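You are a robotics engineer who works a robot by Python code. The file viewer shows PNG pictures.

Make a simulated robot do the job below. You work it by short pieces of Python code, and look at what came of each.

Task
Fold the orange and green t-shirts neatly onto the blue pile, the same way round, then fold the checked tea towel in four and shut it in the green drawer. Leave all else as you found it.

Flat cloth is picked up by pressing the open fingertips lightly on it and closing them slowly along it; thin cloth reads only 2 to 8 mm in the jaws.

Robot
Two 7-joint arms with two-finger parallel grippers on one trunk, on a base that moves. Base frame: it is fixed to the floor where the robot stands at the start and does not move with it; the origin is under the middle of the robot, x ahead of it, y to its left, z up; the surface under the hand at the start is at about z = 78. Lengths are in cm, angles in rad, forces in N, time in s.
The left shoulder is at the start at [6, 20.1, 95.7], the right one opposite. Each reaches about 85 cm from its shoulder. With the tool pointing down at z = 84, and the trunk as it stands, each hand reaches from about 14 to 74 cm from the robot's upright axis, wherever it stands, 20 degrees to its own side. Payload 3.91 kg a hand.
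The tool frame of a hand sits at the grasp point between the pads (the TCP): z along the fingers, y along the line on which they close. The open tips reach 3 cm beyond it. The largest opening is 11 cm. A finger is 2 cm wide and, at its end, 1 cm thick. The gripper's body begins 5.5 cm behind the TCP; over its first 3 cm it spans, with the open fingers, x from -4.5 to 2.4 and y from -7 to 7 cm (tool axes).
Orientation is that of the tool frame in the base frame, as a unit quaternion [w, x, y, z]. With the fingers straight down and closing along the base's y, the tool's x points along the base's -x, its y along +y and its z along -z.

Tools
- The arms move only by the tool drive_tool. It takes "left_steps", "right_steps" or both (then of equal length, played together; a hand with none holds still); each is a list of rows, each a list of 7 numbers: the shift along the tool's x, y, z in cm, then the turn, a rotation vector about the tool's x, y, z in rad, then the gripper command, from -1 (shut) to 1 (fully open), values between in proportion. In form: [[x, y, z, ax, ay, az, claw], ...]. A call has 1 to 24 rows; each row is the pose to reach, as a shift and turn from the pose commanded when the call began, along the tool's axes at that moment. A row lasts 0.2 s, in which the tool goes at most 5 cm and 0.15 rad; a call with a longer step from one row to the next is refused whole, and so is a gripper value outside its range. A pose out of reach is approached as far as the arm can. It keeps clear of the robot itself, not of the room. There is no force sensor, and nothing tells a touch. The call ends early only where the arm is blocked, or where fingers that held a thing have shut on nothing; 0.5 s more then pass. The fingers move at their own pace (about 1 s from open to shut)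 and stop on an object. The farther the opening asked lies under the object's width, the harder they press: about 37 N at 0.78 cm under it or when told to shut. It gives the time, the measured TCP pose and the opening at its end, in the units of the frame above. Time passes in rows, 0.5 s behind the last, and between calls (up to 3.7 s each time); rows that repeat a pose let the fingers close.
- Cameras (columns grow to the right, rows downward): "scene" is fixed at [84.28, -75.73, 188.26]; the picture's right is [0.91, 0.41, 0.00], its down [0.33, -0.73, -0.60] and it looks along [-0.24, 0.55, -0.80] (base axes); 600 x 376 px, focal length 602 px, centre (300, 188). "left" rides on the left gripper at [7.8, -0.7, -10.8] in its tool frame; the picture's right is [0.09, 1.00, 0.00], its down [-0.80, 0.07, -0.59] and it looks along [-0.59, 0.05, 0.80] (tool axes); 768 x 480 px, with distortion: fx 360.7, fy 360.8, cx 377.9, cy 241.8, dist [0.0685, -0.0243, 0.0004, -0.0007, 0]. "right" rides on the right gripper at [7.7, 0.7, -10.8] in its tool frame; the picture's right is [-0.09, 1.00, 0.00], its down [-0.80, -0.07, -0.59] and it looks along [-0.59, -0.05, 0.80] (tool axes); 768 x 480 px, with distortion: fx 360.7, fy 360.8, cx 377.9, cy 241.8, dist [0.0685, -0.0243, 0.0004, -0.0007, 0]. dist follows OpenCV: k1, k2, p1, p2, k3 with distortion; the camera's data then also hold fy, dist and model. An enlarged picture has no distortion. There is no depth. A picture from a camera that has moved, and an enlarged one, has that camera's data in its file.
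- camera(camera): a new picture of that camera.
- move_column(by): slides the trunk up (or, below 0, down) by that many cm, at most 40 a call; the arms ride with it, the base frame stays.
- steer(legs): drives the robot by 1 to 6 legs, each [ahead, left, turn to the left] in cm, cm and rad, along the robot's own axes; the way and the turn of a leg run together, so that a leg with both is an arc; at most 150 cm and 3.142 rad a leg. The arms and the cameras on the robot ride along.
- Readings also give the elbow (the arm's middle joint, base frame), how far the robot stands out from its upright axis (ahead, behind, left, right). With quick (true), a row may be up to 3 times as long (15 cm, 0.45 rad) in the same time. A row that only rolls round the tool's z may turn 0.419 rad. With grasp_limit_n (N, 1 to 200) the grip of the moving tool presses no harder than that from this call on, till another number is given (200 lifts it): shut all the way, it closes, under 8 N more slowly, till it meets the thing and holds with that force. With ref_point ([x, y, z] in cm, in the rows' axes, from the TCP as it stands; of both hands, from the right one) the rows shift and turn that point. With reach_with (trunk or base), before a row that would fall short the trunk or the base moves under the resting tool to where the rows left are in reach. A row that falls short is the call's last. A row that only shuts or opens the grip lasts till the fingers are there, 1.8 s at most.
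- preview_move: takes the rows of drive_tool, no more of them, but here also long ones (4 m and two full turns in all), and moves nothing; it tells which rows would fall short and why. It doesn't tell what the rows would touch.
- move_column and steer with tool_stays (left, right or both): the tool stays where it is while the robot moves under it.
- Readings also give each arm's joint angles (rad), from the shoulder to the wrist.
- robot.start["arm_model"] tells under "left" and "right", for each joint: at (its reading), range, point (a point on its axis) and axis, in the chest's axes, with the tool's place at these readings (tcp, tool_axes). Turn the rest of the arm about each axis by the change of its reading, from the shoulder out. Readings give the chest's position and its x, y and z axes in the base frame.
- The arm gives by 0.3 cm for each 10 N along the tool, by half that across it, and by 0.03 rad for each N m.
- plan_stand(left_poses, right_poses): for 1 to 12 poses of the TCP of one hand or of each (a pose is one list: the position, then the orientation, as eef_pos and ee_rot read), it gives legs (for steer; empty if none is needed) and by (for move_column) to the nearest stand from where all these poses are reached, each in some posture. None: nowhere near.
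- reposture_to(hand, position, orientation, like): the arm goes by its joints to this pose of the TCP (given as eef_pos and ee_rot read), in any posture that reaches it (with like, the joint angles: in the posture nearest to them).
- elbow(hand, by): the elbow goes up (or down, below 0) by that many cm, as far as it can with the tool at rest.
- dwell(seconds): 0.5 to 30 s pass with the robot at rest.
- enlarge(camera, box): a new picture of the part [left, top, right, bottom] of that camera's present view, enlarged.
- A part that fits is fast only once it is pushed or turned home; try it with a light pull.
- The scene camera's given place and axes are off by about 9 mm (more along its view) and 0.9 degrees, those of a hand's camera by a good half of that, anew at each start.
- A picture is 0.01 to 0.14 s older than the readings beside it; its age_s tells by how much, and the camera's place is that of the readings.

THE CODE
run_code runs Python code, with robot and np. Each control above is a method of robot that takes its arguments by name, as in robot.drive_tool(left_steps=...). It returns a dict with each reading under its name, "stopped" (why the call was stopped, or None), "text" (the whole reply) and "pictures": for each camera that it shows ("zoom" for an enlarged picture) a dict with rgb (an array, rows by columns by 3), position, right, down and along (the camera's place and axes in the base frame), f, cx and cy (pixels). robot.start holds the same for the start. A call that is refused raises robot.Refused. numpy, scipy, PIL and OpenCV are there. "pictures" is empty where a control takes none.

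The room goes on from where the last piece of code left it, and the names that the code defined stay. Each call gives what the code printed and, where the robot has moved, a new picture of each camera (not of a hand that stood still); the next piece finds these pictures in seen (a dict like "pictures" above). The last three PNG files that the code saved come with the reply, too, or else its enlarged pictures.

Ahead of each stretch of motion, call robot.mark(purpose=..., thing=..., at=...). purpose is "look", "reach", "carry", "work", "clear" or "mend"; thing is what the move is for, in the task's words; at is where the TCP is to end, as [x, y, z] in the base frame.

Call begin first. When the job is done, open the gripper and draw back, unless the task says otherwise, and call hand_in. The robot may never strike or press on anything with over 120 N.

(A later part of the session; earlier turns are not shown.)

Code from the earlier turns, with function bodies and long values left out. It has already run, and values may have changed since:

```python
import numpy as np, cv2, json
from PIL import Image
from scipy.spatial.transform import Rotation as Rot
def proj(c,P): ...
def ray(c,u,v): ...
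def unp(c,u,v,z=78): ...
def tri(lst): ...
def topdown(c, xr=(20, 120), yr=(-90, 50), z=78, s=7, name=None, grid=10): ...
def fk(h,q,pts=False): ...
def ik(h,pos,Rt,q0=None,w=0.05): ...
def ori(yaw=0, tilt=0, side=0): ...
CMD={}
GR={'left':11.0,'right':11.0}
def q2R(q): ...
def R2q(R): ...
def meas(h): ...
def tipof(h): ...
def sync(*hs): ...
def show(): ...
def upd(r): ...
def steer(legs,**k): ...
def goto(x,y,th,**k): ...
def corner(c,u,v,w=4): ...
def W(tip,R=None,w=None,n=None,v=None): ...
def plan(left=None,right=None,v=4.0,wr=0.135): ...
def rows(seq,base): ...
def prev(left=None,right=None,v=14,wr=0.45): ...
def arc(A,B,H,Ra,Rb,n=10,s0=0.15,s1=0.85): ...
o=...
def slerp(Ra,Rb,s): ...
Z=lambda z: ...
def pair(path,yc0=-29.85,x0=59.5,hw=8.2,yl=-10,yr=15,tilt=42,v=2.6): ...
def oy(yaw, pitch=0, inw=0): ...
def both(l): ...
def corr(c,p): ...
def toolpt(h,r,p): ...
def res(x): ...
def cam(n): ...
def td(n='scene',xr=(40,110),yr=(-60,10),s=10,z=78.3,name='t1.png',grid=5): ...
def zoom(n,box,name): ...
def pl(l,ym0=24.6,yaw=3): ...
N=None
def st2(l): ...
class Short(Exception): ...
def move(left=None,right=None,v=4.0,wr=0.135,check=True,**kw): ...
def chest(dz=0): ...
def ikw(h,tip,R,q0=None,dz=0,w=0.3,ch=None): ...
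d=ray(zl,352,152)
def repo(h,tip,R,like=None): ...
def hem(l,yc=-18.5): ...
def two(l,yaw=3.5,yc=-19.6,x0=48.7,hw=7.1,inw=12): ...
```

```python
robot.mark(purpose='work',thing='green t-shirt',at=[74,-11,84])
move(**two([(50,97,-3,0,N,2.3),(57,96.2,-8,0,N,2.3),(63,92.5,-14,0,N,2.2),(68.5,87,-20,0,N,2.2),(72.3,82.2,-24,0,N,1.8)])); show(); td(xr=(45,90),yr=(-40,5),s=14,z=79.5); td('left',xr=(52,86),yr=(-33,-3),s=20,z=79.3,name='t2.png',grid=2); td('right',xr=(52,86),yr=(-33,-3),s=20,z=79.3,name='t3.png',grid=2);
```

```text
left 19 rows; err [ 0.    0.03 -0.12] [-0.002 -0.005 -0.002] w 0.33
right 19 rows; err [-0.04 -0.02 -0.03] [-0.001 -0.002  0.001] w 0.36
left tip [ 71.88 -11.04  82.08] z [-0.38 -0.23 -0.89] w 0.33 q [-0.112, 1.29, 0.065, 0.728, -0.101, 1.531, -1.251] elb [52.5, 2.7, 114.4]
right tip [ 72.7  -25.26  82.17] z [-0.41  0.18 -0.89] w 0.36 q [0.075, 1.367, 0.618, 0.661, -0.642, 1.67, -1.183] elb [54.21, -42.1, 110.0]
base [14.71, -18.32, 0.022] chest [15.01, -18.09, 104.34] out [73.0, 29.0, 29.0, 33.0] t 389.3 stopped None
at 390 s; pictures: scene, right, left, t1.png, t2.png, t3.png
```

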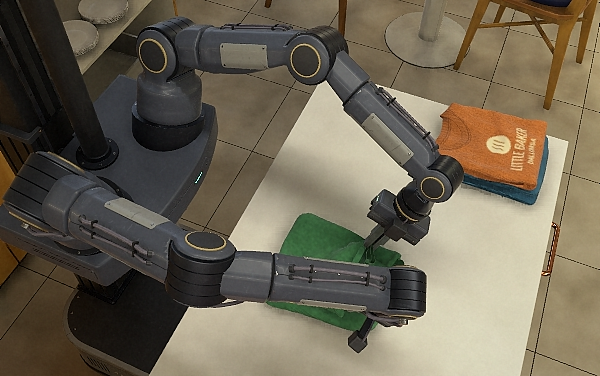

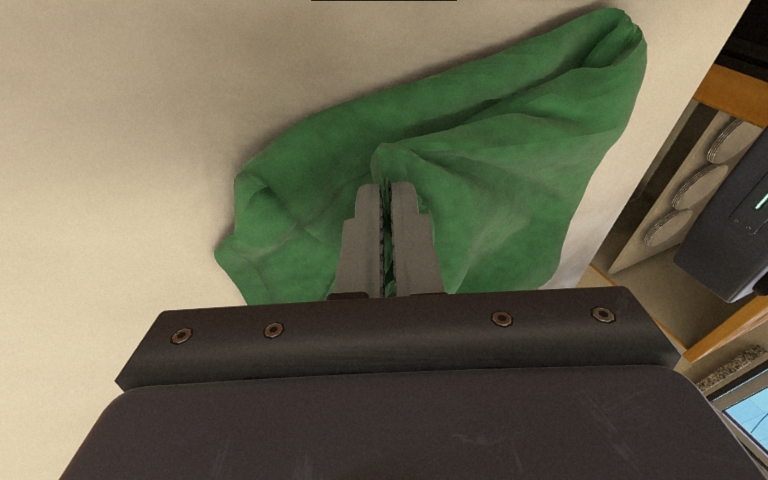

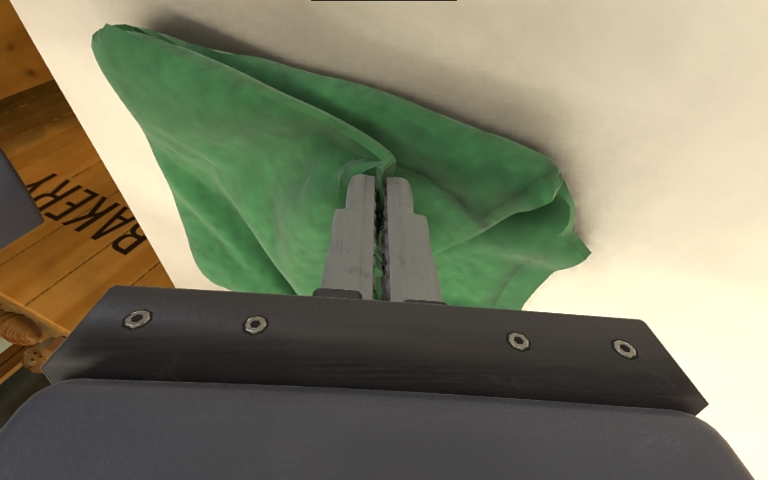

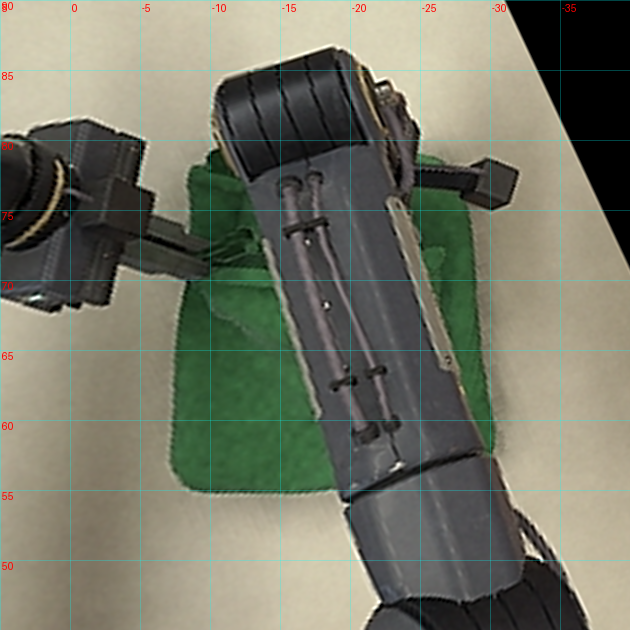

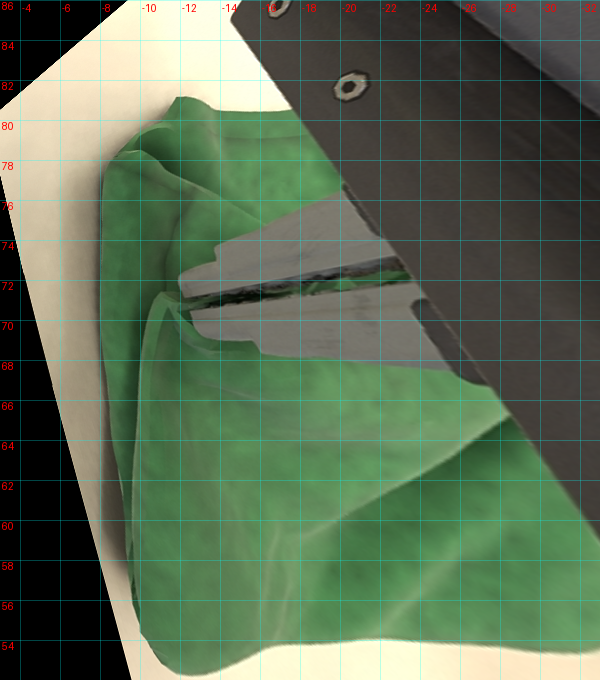

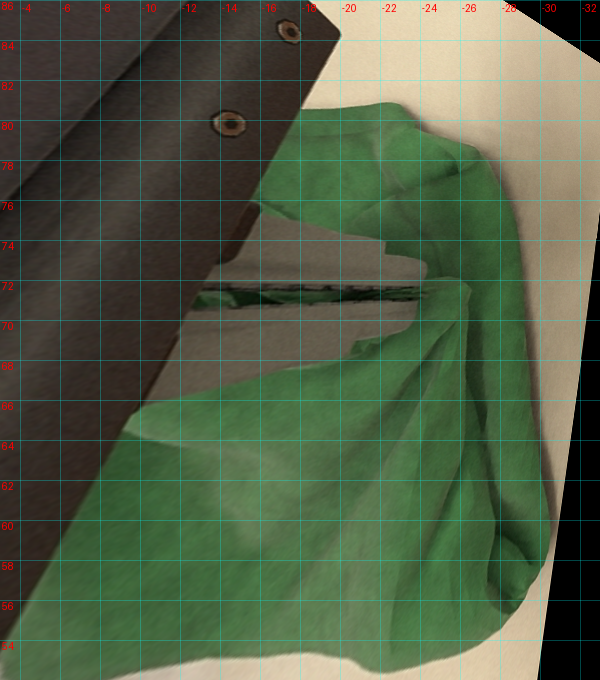

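```python
show()
import inspect
print(CMD,GR)
zoom('scene',[180,120,480,330],'a.png')
```

```text
left tip [ 71.88 -11.04  82.08] z [-0.38 -0.23 -0.89] w 0.33 q [-0.112, 1.29, 0.065, 0.728, -0.101, 1.531, -1.251] elb [52.5, 2.7, 114.4]
right tip [ 72.7  -25.26  82.17] z [-0.41  0.18 -0.89] w 0.36 q [0.075, 1.367, 0.618, 0.661, -0.642, 1.67, -1.183] elb [54.21, -42.1, 110.0]
base [14.71, -18.32, 0.022] chest [15.01, -18.09, 104.34] out [73.0, 29.0, 29.0, 33.0] t 389.3 stopped None
{'left': (array([ 73.01979647, -10.37436921,  84.88074689]), array([[-0.14412205,  0.91184151, -0.3844137 ],
       [ 0.97116057,  0.05577062, -0.23181196],
       [-0.18993678, -0.40673664, -0.8935823 ]])), 'right': (array([ 73.96284196, -25.79302671,  84.88074689]), array([[-0.02469309, -0.91184151, -0.40979911],
       [-0.98148575, -0.05577062,  0.18323583],
       [-0.18993678,  0.40673664, -0.8935823 ]]))} {'left': 0.0, 'right': 0.0}
at 391 s; pictures: a.png
```

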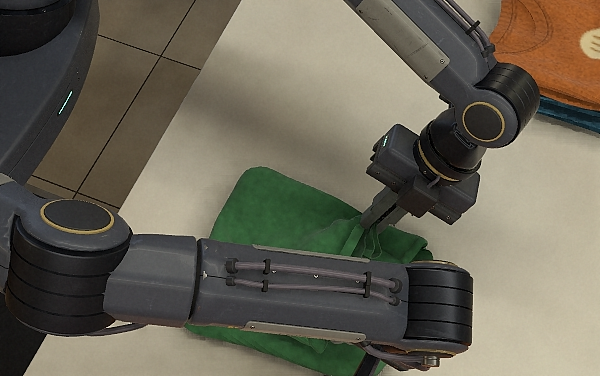

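```python
for n in ('left','right','scene'):
    Image.fromarray(cam(n)['rgb']).save(n+'.png')
```

```text
at 391 s; pictures: left.png, right.png, scene.png
```

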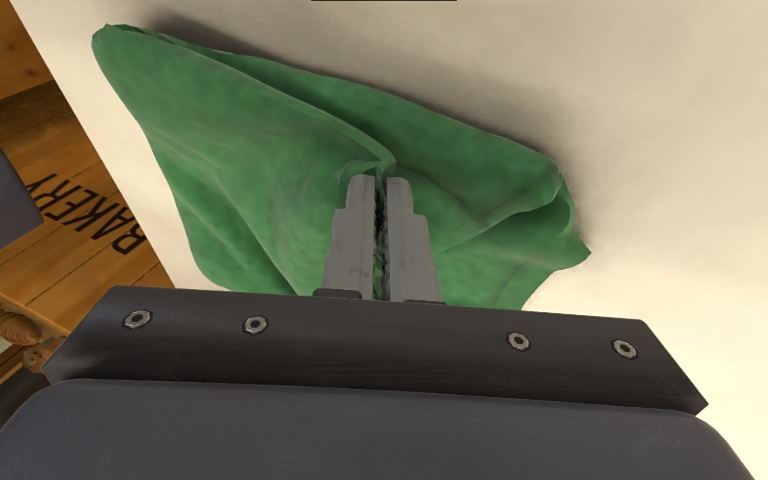

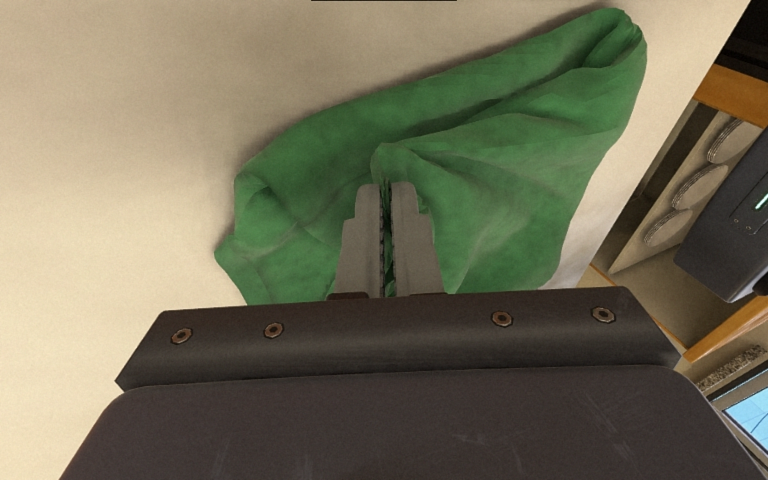

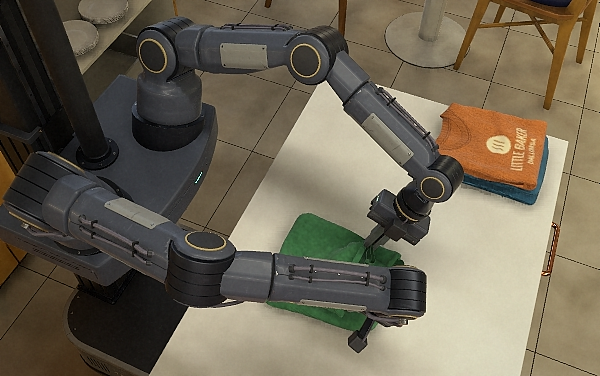

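```python
robot.mark(purpose='work',thing='green t-shirt',at=[76,-18,84])
a=two([(74.8,81.6,-20,0,N,2.0),(75.0,80.6,-18,0,N,1.5)])
b=two([(74.8,81.6,-20,0,N,2.0),(75.0,80.6,-18,0,N,1.5),(75,80.3,-16,2.6,3,N),(79.3,80.1,-2,2.6,N,1.5),(80,85,0,3,N,3)])
print(prev(**b))
move(**a)
show()
for n in ('left','right','scene'):
    Image.fromarray(cam(n)['rgb']).save(n+'.png')
```

```text
every row is in reach
None
left 3 rows; err [ 0.01  0.03 -0.15] [ 0.006  0.001 -0.003] w 0.33
right 3 rows; err [ 0.    0.02 -0.01] [0.006 0.001 0.002] w 0.36
left tip [ 74.57 -10.86  80.45] z [-0.29 -0.22 -0.93] w 0.33 q [-0.113, 1.325, 0.052, 0.675, -0.129, 1.454, -1.278] elb [52.9, 2.2, 113.3]
right tip [ 75.43 -25.05  80.59] z [-0.32  0.19 -0.93] w 0.36 q [0.063, 1.396, 0.606, 0.607, -0.672, 1.585, -1.232] elb [54.4, -41.4, 109.2]
base [14.71, -18.32, 0.022] chest [15.02, -18.09, 104.34] out [74.0, 29.0, 29.0, 32.0] t 392.5 stopped None
at 393 s; pictures: scene, right, left, left.png, right.png, scene.png
```

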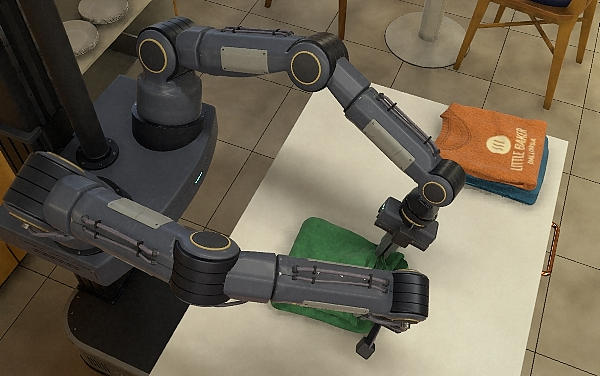

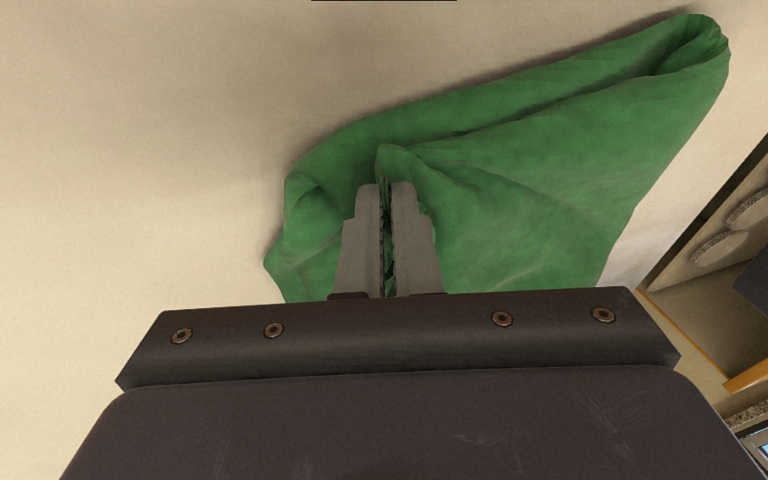

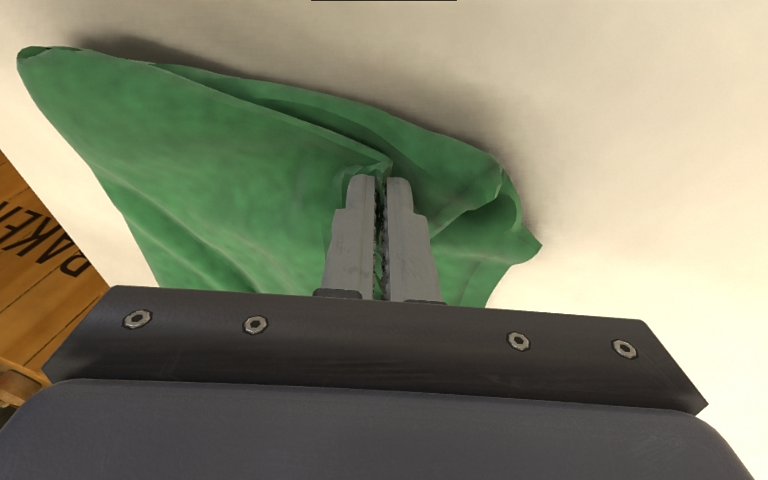

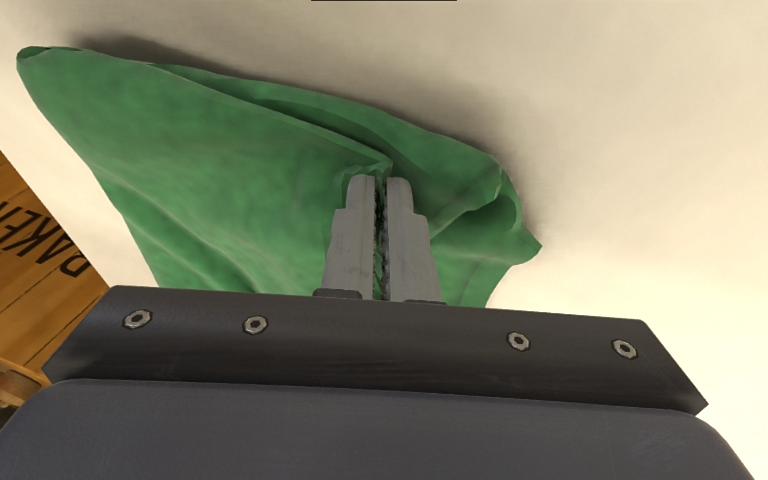

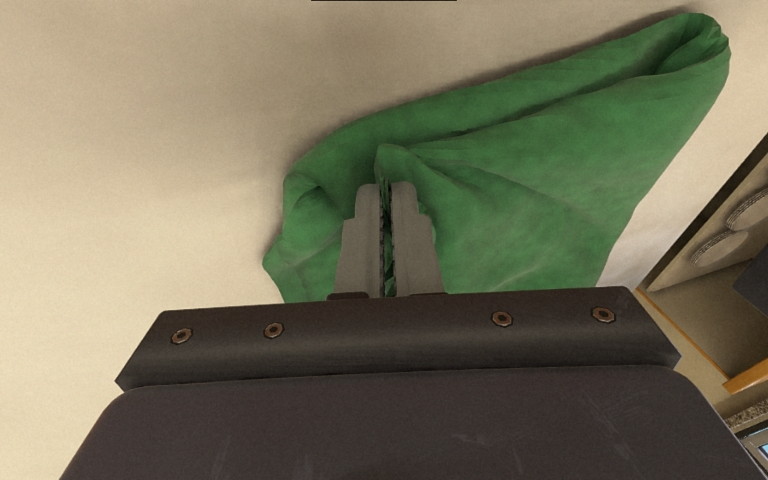

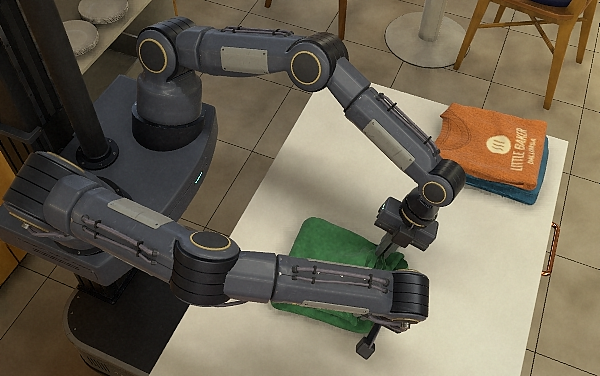

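```python
robot.mark(purpose='work',thing='green t-shirt',at=[80,-18,88])
move(**two([(75,80.3,-16,2.6,3,N),(79.6,80.1,-2,2.6,N,1.3),(80,86,0,4,N,3)]))
show()
```

```text
left 9 rows; err [ 0.01 -0.02 -0.14] [-0.002  0.002 -0.002] w 4.02
right 9 rows; err [ 0.01 -0.05 -0.01] [0.    0.002 0.004] w 3.96
left tip [ 79.57 -10.63  85.86] z [ 0.01 -0.21 -0.98] w 4.02 q [-0.155, 1.148, 0.038, 0.836, -0.188, 1.178, -1.288] elb [50.7, 3.0, 119.0]
right tip [ 80.43 -24.82  85.99] z [-0.02  0.21 -0.98] w 3.96 q [0.075, 1.229, 0.63, 0.778, -0.752, 1.332, -1.206] elb [52.9, -43.6, 114.1]
base [14.71, -18.32, 0.022] chest [15.02, -18.09, 104.28] out [72.0, 29.0, 29.0, 34.0] t 395.6 stopped None
at 396 s; pictures: scene, right, left
```

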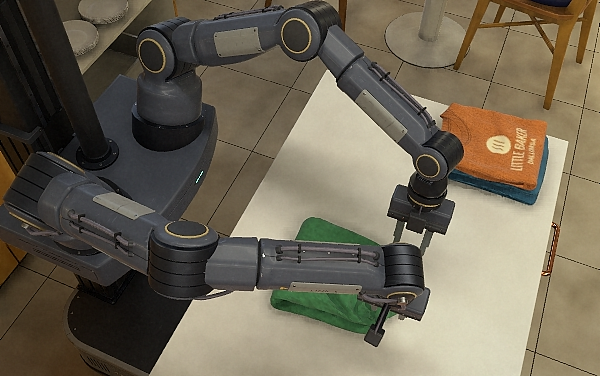

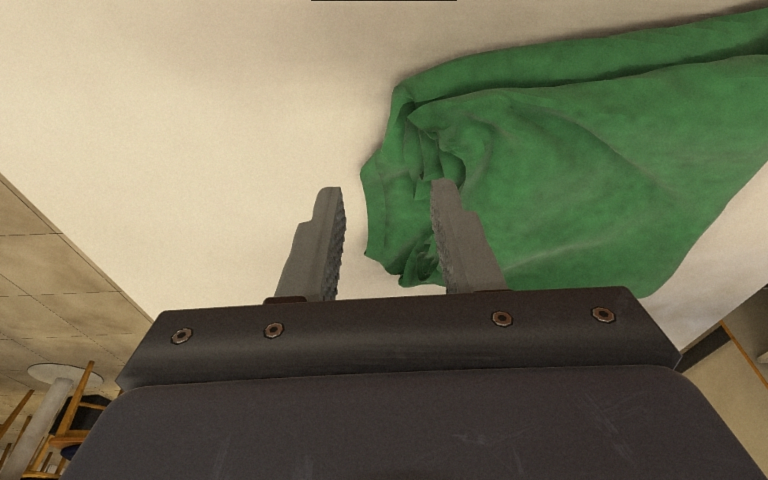

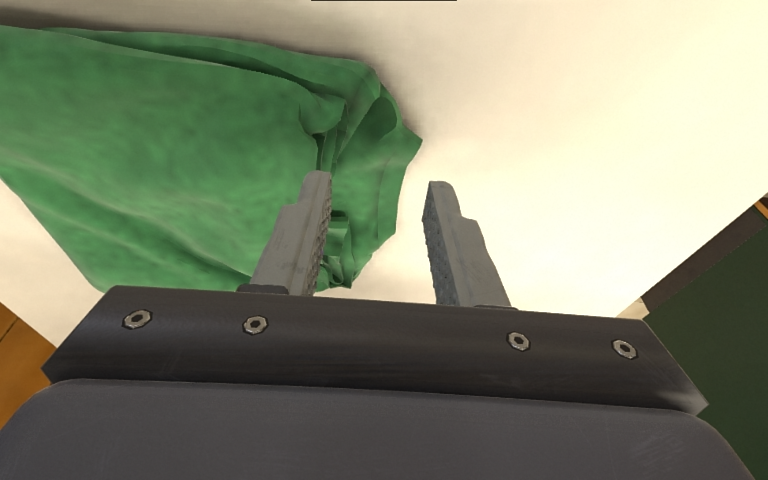

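```python
td('left',(50,90),(-35,0),20,79.6,'t1.png',5)
td('right',(50,90),(-35,0),20,79.6,'t2.png',5)
zoom('left',[220,30,460,300],'t3.png')
```

```text
at 396 s; pictures: t1.png, t2.png, t3.png
```

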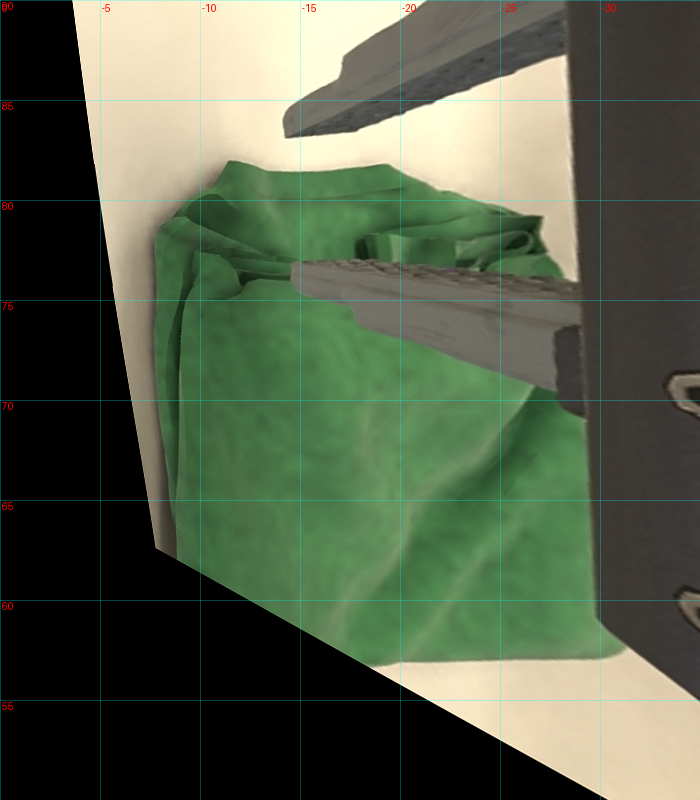

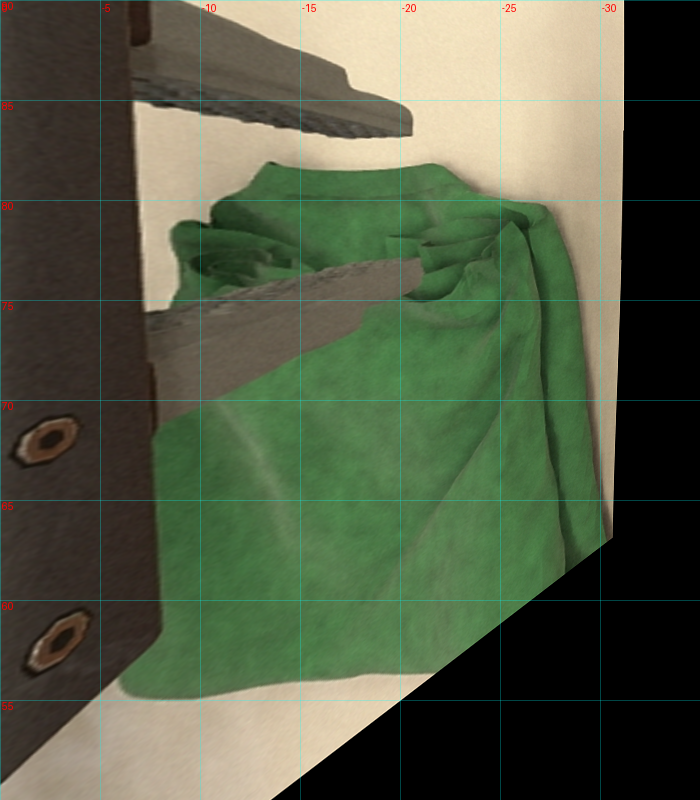

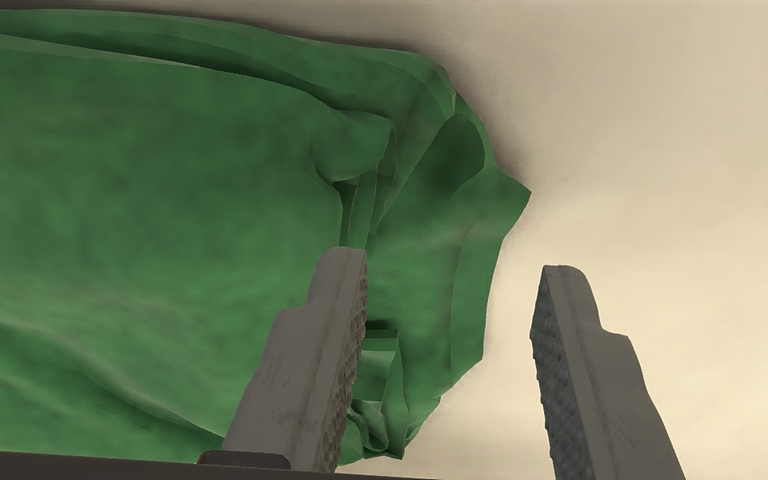

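```python
zoom('right',[320,50,560,310],'t4.png')
zoom('scene',[250,190,450,350],'t5.png')
```

```text
at 396 s; pictures: t4.png, t5.png
```

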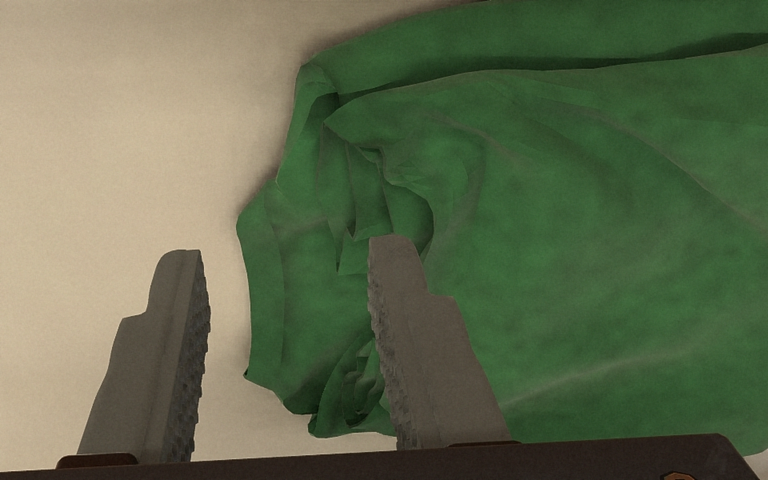

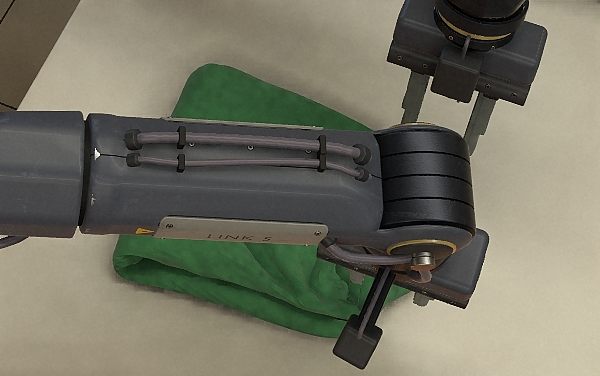

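```python
def pin(h,y,xn,w,p,z=78.5,yaw=3.5,n=None,v=None):
    Rz=Rot.from_euler('z',yaw,degrees=True).as_matrix()
    return W([xn+w/2*np.cos(np.radians(p)),y,z],Rz@oy(-90 if h=='left' else 90,p,12),w,n,v)
yl_,yr_=-10.9,-24.4
xl,xr=74.6,74.9
w0l,w0r=6.0,5.7
L=[pin('left',yl_,xl,w0l,-8,82.3,n=3),pin('left',yl_,xl,w0l,-8,78.55,n=3)]
Rr=[pin('right',yr_,xr,w0r,-8,82.3,n=3),pin('right',yr_,xr,w0r,-8,78.55,n=3)]
print(prev(left=L,right=Rr))
robot.mark(purpose='reach',thing='green t-shirt',at=[77.5,-17.6,81.5])
move(left=L,right=Rr)
show()
```

```text
every row is in reach
None
left 6 rows; err [0.03 0.03 0.14] [ 0.001 -0.011 -0.003] w 5.94
right 6 rows; err [ 0.02 -0.05  0.12] [ 0.003 -0.001  0.002] w 5.7
left tip [ 77.63 -10.86  78.69] z [-0.11 -0.21 -0.97] w 5.94 q [-0.112, 1.302, 0.045, 0.759, -0.171, 1.22, -1.3] elb [52.7, 2.5, 114.1]
right tip [ 77.75 -24.45  78.68] z [-0.15  0.2  -0.97] w 5.7 q [0.098, 1.367, 0.618, 0.74, -0.75, 1.356, -1.21] elb [54.1, -42.9, 109.7]
base [14.71, -18.32, 0.022] chest [14.95, -18.09, 104.34] out [72.0, 29.0, 29.0, 34.0] t 397.1 stopped None
at 397 s; pictures: scene, right, left
```

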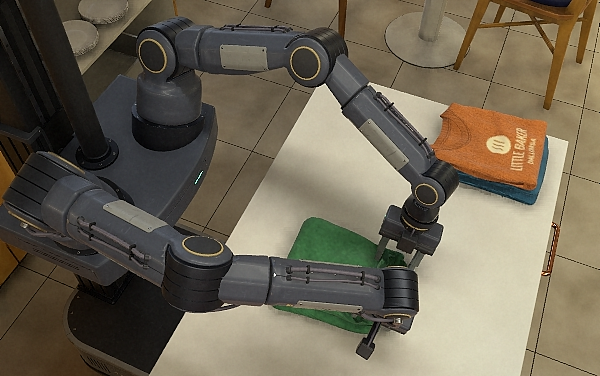

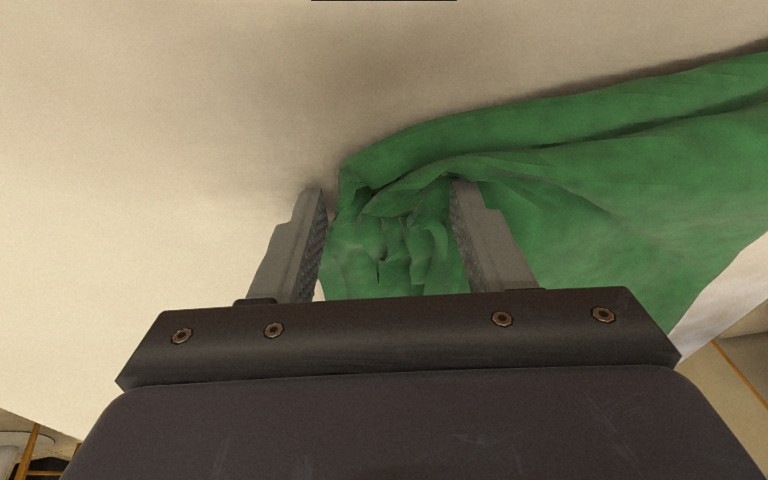

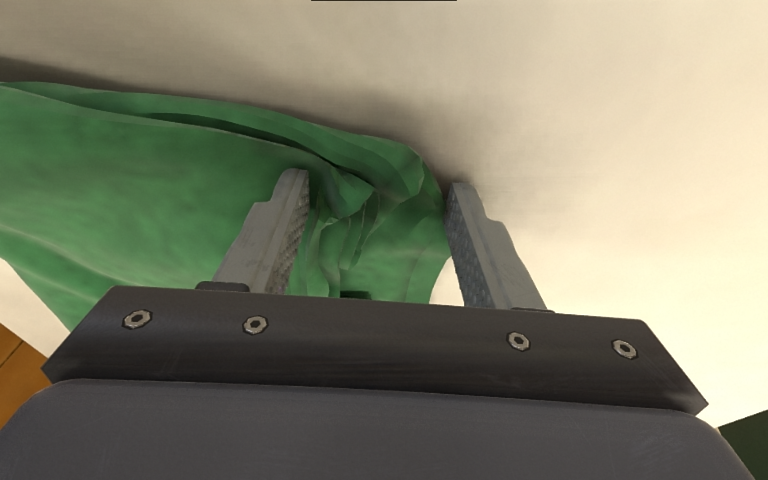

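```python
robot.mark(purpose='reach',thing='green t-shirt',at=[75.5,-17.6,81.5])
L=[];Rr=[]
for k in range(1,12):
    f=k/11; p=-8-9*min(1,f*1.4)
    L.append(pin('left',yl_,xl,w0l*(1-f),p,78.5,n=1)); Rr.append(pin('right',yr_,xr,w0r*(1-f),p,78.5,n=1))
L.append(pin('left',yl_,xl,0,-17,78.5,n=3)); Rr.append(pin('right',yr_,xr,0,-17,78.5,n=3))
move(left=L,right=Rr)
show()
```

```text
left 14 rows; err [ 0.15 -0.05  0.22] [-0.003 -0.003  0.005] w 0.9
right 14 rows; err [0.17 0.   0.36] [ 0.002 -0.002  0.   ] w 0.9
left tip [ 74.76 -10.97  78.72] z [-0.27 -0.23 -0.94] w 0.9 q [-0.099, 1.342, 0.059, 0.693, -0.138, 1.396, -1.281] elb [53.0, 2.4, 112.7]
right tip [ 75.07 -24.39  78.86] z [-0.3   0.19 -0.94] w 0.9 q [0.075, 1.407, 0.613, 0.658, -0.695, 1.524, -1.21] elb [54.4, -41.7, 108.6]
base [14.71, -18.32, 0.022] chest [14.95, -18.09, 104.32] out [73.0, 29.0, 29.0, 32.0] t 400.2 stopped None
at 400 s; pictures: scene, right, left
```

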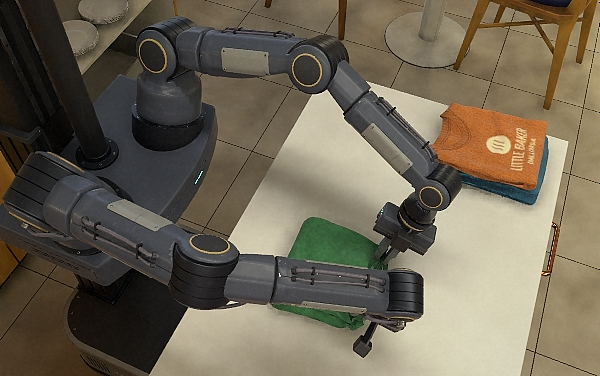

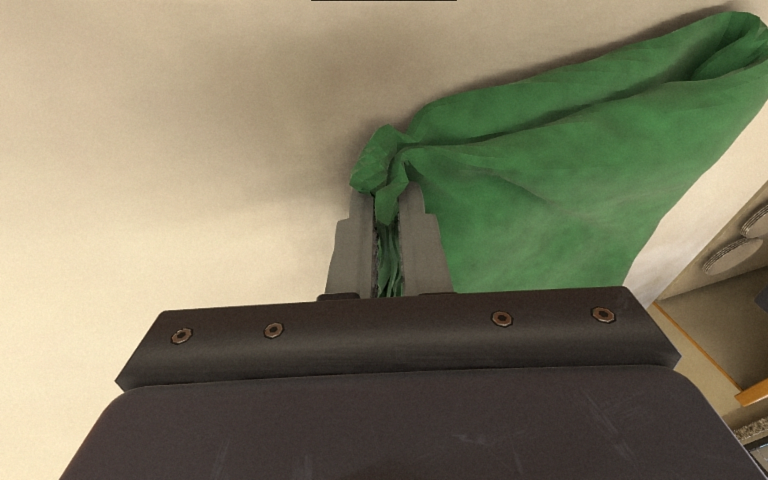

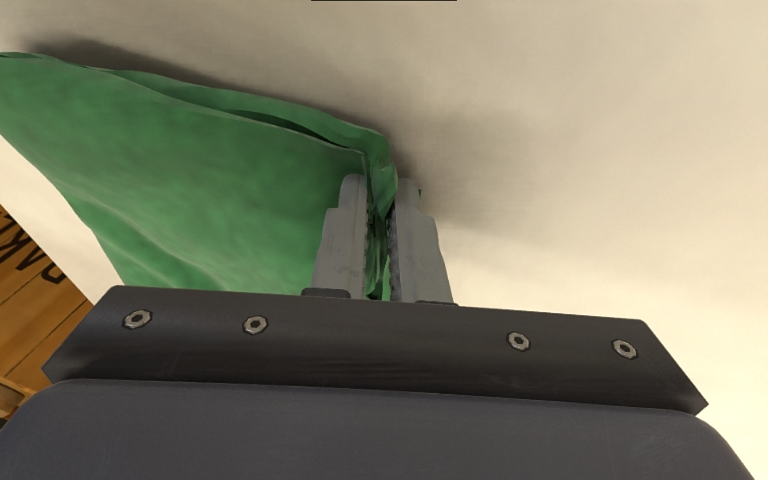

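```python
def tw(l,yc=-17.65,hw=6.75,yaw=3.5,pyaw=1.5):
    L=[];Rr=[]; Rz=Rot.from_euler('z',yaw,degrees=True).as_matrix(); Rp=Rot.from_euler('z',pyaw,degrees=True).as_matrix()
    for x,z,p,w,n,v in l:
        c=np.array([x,yc,z])
        L.append(W(c+Rp@[0,hw,0],Rz@oy(-90,p,12),w,n,v)); Rr.append(W(c+Rp@[0,-hw,0],Rz@oy(90,p,12),w,n,v))
    return dict(left=L,right=Rr)
a=tw([(74.8,83,-10,0,N,2),(76,91,8,0,N,2.5),(79,101,28,0,N,2.5)])
print(prev(**a))
robot.mark(purpose='carry',thing='green t-shirt',at=[78,-17.6,103.5])
move(**a); show()
```

```text
every row is in reach
None
left 12 rows; err [-0.05 -0.05 -0.07] [ 0.002 -0.005 -0.   ] w 0.84
right 12 rows; err [ 0.   -0.03 -0.  ] [-0.    -0.004  0.003] w 0.78
left tip [ 78.79 -10.94 100.94] z [ 0.48 -0.18 -0.86] w 0.84 q [-0.354, 0.679, -0.07, 1.347, -0.337, 0.703, -1.148] elb [40.1, 4.7, 131.6]
right tip [ 79.18 -24.42 101.  ] z [ 0.45  0.24 -0.86] w 0.78 q [0.161, 0.766, 0.719, 1.342, -0.929, 0.908, -0.951] elb [44.5, -49.5, 125.9]
base [14.71, -18.32, 0.022] chest [14.94, -18.1, 104.31] out [66.0, 29.0, 29.0, 40.0] t 407.0 stopped None
at 407 s; pictures: scene, right, left
```

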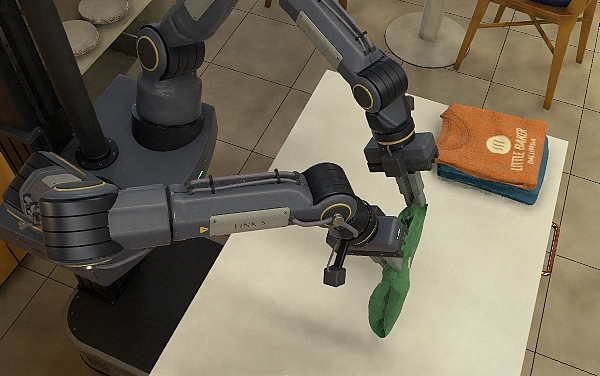

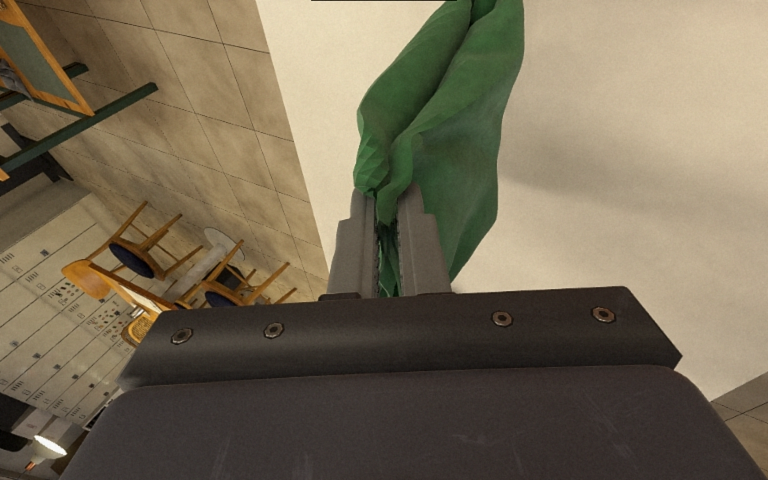

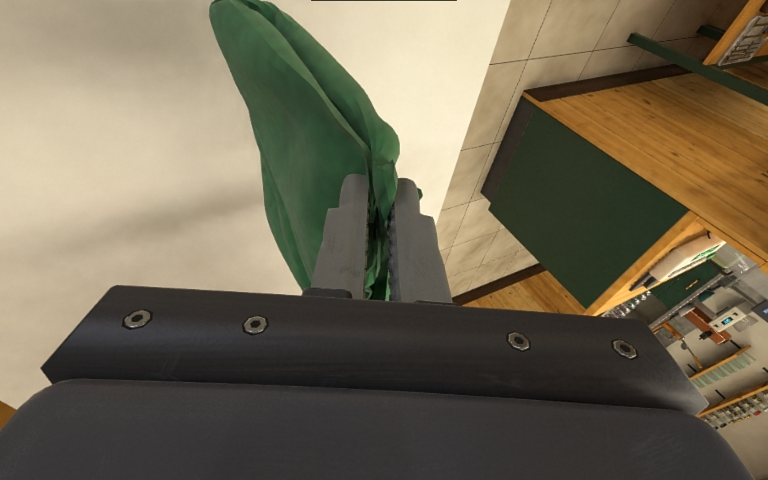

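```python
c=cam('scene')
o,d=ray(c,382,337)
for y in (-27,-28,-29,-30): t=(y-o[1])/d[1]; print(np.round(o+t*d,1))
robot.mark(purpose='carry',thing='green t-shirt',at=[78,25,111])
upd(robot.move_column(by=7.5)); sync()
goto(14.3,24.4,0.022); sync()
show()
```

```text
Traceback (most recent call last):
  File "code116", line 2, in <module>
    o,d=ray(c,382,337)
    ^^^
ValueError: too many values to unpack (expected 2)
at 408 s; pictures: none, as the robot has not moved
```

```python
c=cam('scene')
for z in (79,80,81,82): print(np.round(unp(c,382,337,z),1))
robot.mark(purpose='carry',thing='green t-shirt',at=[78,25,111])
upd(robot.move_column(by=7.5)); sync()
goto(14.3,24.4,0.022); sync()
show(); print(CMD,GR)
```

```text
[ 80.8 -27.   79. ]
[ 80.9 -27.4  80. ]
[ 80.9 -27.9  81. ]
[ 80.9 -28.3  82. ]
STOPPED stopped in leg 1: the robot was blocked (the scanner: something stands in the base's way); the commanded pose is now the measured one
left tip [ 78.71  25.28 108.34] z [ 0.47 -0.18 -0.86] w 0.84 q [-0.353, 0.679, -0.07, 1.347, -0.335, 0.703, -1.152] elb [40.1, 41.1, 139.0]
right tip [ 78.99  11.78 108.48] z [ 0.45  0.23 -0.86] w 0.78 q [0.159, 0.764, 0.716, 1.342, -0.925, 0.906, -0.953] elb [44.1, -13.1, 133.4]
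base [14.48, 18.67, 0.013] chest [14.83, 18.46, 111.76] out [66.0, 29.0, 29.0, 40.0] t 416.9 stopped stopped in leg 1: the robot was blocked (the scanner: something stands in the base's way); the commanded pose is now the measured one
{'left': (array([ 77.29,  25.83, 110.93]), array([[ 0.0449788 ,  0.88033673,  0.47221198],
       [ 0.98205106,  0.04770758, -0.18248207],
       [-0.18317375,  0.4719441 , -0.86238979]])), 'right': (array([ 77.65,  11.08, 111.07]), array([[ 0.15645912, -0.88054238,  0.44739878],
       [-0.97067191, -0.05337196,  0.23440877],
       [-0.18252831, -0.47095282, -0.86306828]]))} {'left': 0.0, 'right': 0.0}
at 417 s; pictures: scene, right, left
```

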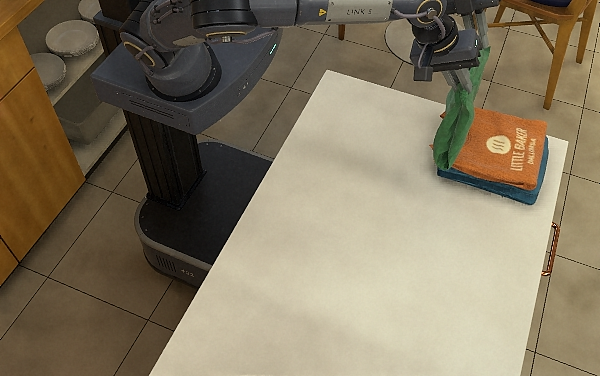

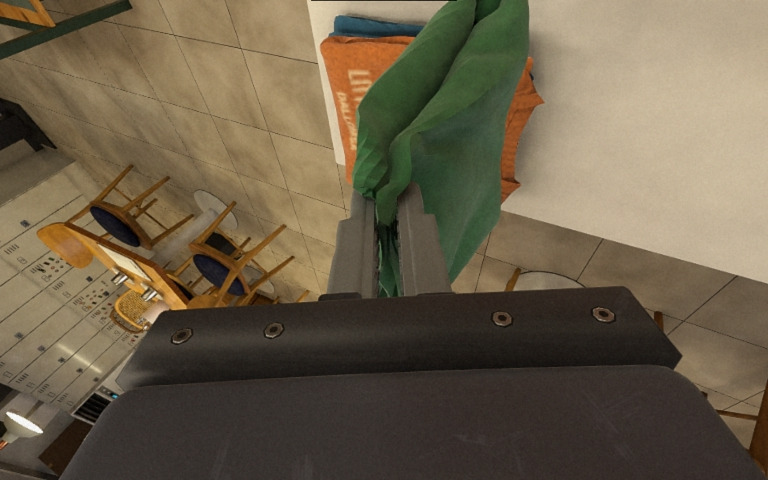

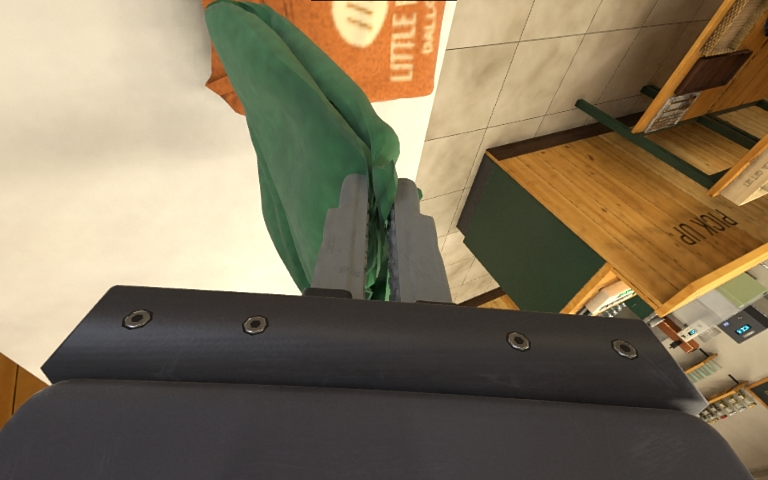

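```python
def pl2(l,ym0=24.8,yaw=3,hw=6.75,pyaw=2.5):
    L=[];Rr=[]; Rz=Rot.from_euler('z',yaw,degrees=True).as_matrix(); Rp=Rot.from_euler('z',pyaw,degrees=True).as_matrix()
    for x,z,p,w,n,v in l:
        c=np.array([x,ym0+(x-80)*0.04,z])
        L.append(W(c+Rp@[0,hw,0],Rz@oy(-90,p,12),w,n,v)); Rr.append(W(c+Rp@[0,-hw,0],Rz@oy(90,p,12),w,n,v))
    return dict(left=L,right=Rr)
p1=[(89,110,42,0,N,2.5),(97.0,108.3,55,0,N,2.0),(97.2,106.5,56,0,N,1.0)]
p2=[(97,104.3,56,0,N,1.5),(94.5,101.7,56,0,N,2),(90.8,97.3,56,0,N,2),(86.8,92.6,55,0,N,2),(84,89,54,0,N,2),(81.2,87.8,54,0,N,1.5),(81.2,85.6,54,0,N,1.5)]
print(prev(**pl2(p1)))
print(prev(**pl2(p1+p2)))
```

```text
every row is in reach
None
every row is in reach
None
at 417 s; pictures: scene
```

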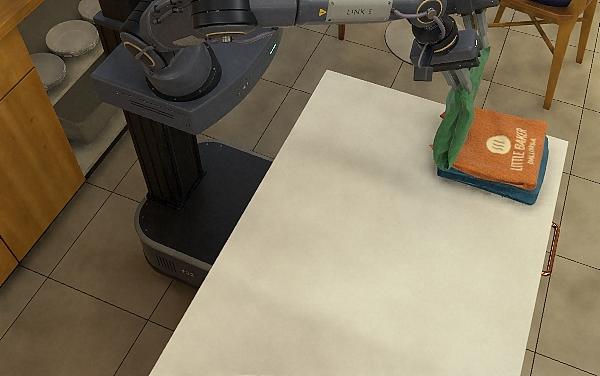

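```python
robot.mark(purpose='carry',thing='green t-shirt',at=[94.7,25.5,108])
move(**pl2(p1)); show()
zoom('scene',[420,10,600,220],'a.png')
```

```text
left 12 rows; err [0.02 0.05 0.08] [-0.002  0.001 -0.001] w 0.84
right 12 rows; err [-0.01  0.07 -0.02] [ 0.002 -0.001 -0.   ] w 0.78
left tip [ 96.92  32.28 106.58] z [ 0.82 -0.17 -0.55] w 0.84 q [-0.113, 1.0, -0.023, 0.965, -0.396, 0.236, -1.375] elb [48.5, 42.4, 130.0]
right tip [ 97.49  18.81 106.48] z [ 0.8   0.25 -0.55] w 0.78 q [-0.077, 1.185, 0.51, 0.81, -1.286, 0.469, -0.866] elb [52.1, -3.2, 124.6]
base [14.48, 18.67, 0.013] chest [14.91, 18.51, 111.77] out [84.0, 29.0, 30.0, 30.0] t 420.4 stopped None
at 420 s; pictures: scene, right, left, a.png
```

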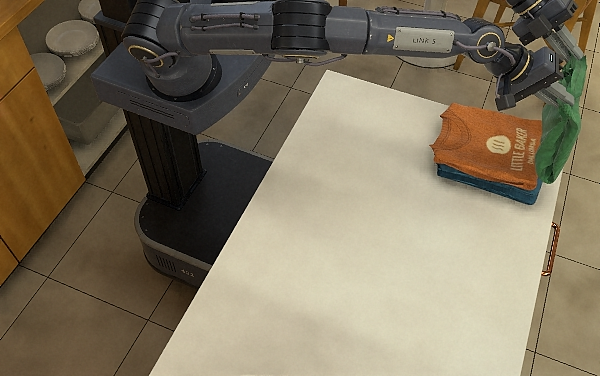

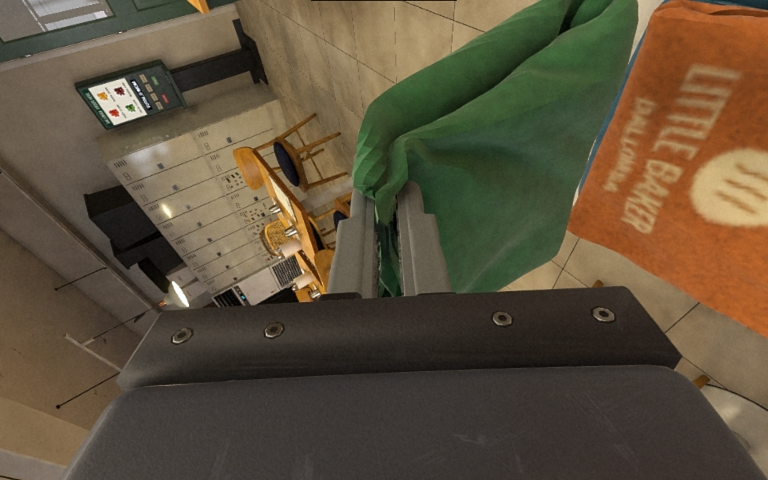

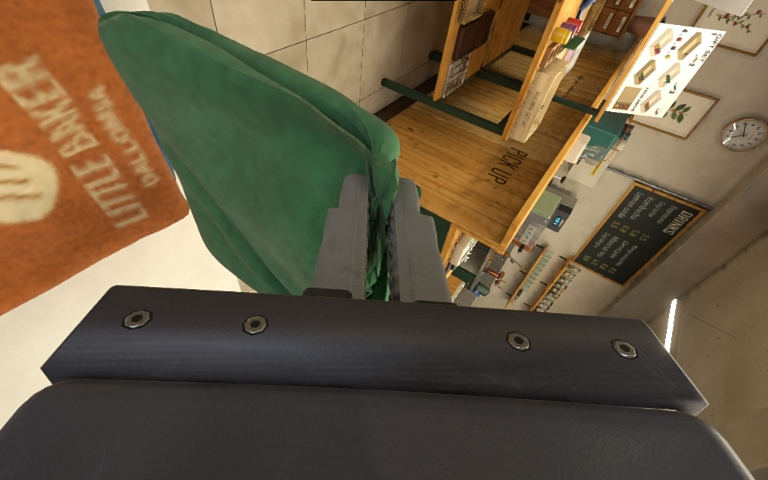

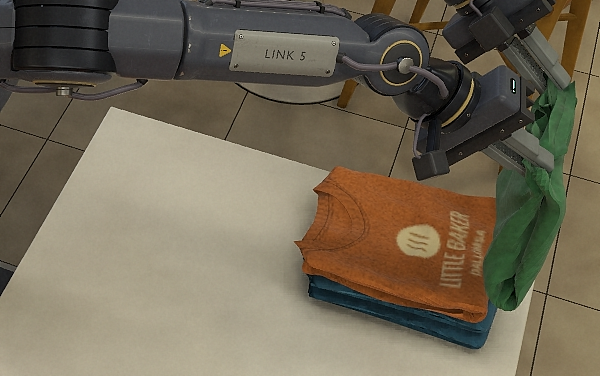

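```python
c=cam('scene'); cl=cam('left'); cr=cam('right')
for z in (85,86,87,88): print(z,np.round(unp(c,547,183,z),1),np.round(unp(cl,102,18,z),1),np.round(unp(cl,140,12,z),1),np.round(unp(cr,637,10,z),1),np.round(unp(cr,590,0,z),1))
print('orange corners',tri([(c,536,188),(cr,662,3)]),tri([(c,536,188),(cl,189,213)]))
```

```text
85 [101.1  18.1  85. ] [98.1 33.2 85. ] [100.4  33.3  85. ] [99.8 16.8 85. ] [103.1  17.   85. ]
86 [101.   17.2  86. ] [97.6 33.6 86. ] [99.9 33.6 86. ] [99.4 16.5 86. ] [102.5  16.7  86. ]
87 [100.8  16.3  87. ] [97.2 33.9 87. ] [99.4 33.9 87. ] [99.  16.1 87. ] [102.   16.3  87. ]
88 [100.6  15.4  88. ] [96.8 34.2 88. ] [98.9 34.2 88. ] [98.5 15.8 88. ] [101.4  15.9  88. ]
orange corners (array([99.28571339, 16.68280138, 83.79453277]), [np.float64(0.17953564130393795), np.float64(0.1795356413039426)]) (array([99.34772794, 16.26054126, 84.4264906 ]), [np.float64(0.003832351802218133), np.float64(0.003832351802193392)])
at 421 s; pictures: none, as the robot has not moved
```

```python
robot.mark(purpose='carry',thing='green t-shirt',at=[84.5,25.1,94.5])
move(**pl2([(95.3,104.8,56,0,N,1.2),(94.0,102.3,56,0,N,1.5),(90.8,97.6,56,0,N,2),(87,92.9,55,0,N,2)])); show()
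zoom('scene',[420,40,600,220],'a.png')
```

```text
left 12 rows; err [0.01 0.03 0.11] [-0.001  0.002 -0.   ] w 0.84
right 12 rows; err [0.   0.   0.06] [ 0.001 -0.002  0.001] w 0.78
left tip [86.71 31.85 93.  ] z [ 0.81 -0.17 -0.56] w 0.84 q [-0.26, 1.023, -0.349, 1.503, -0.298, -0.311, -1.267] elb [48.2, 38.2, 130.9]
right tip [87.3  18.34 92.96] z [ 0.79  0.25 -0.56] w 0.78 q [0.017, 1.147, 0.382, 1.391, -2.416, 0.442, 0.389] elb [51.7, -6.4, 124.7]
base [14.48, 18.67, 0.013] chest [14.87, 18.49, 111.77] out [74.0, 29.0, 29.0, 33.0] t 423.7 stopped None
at 424 s; pictures: scene, right, left, a.png
```

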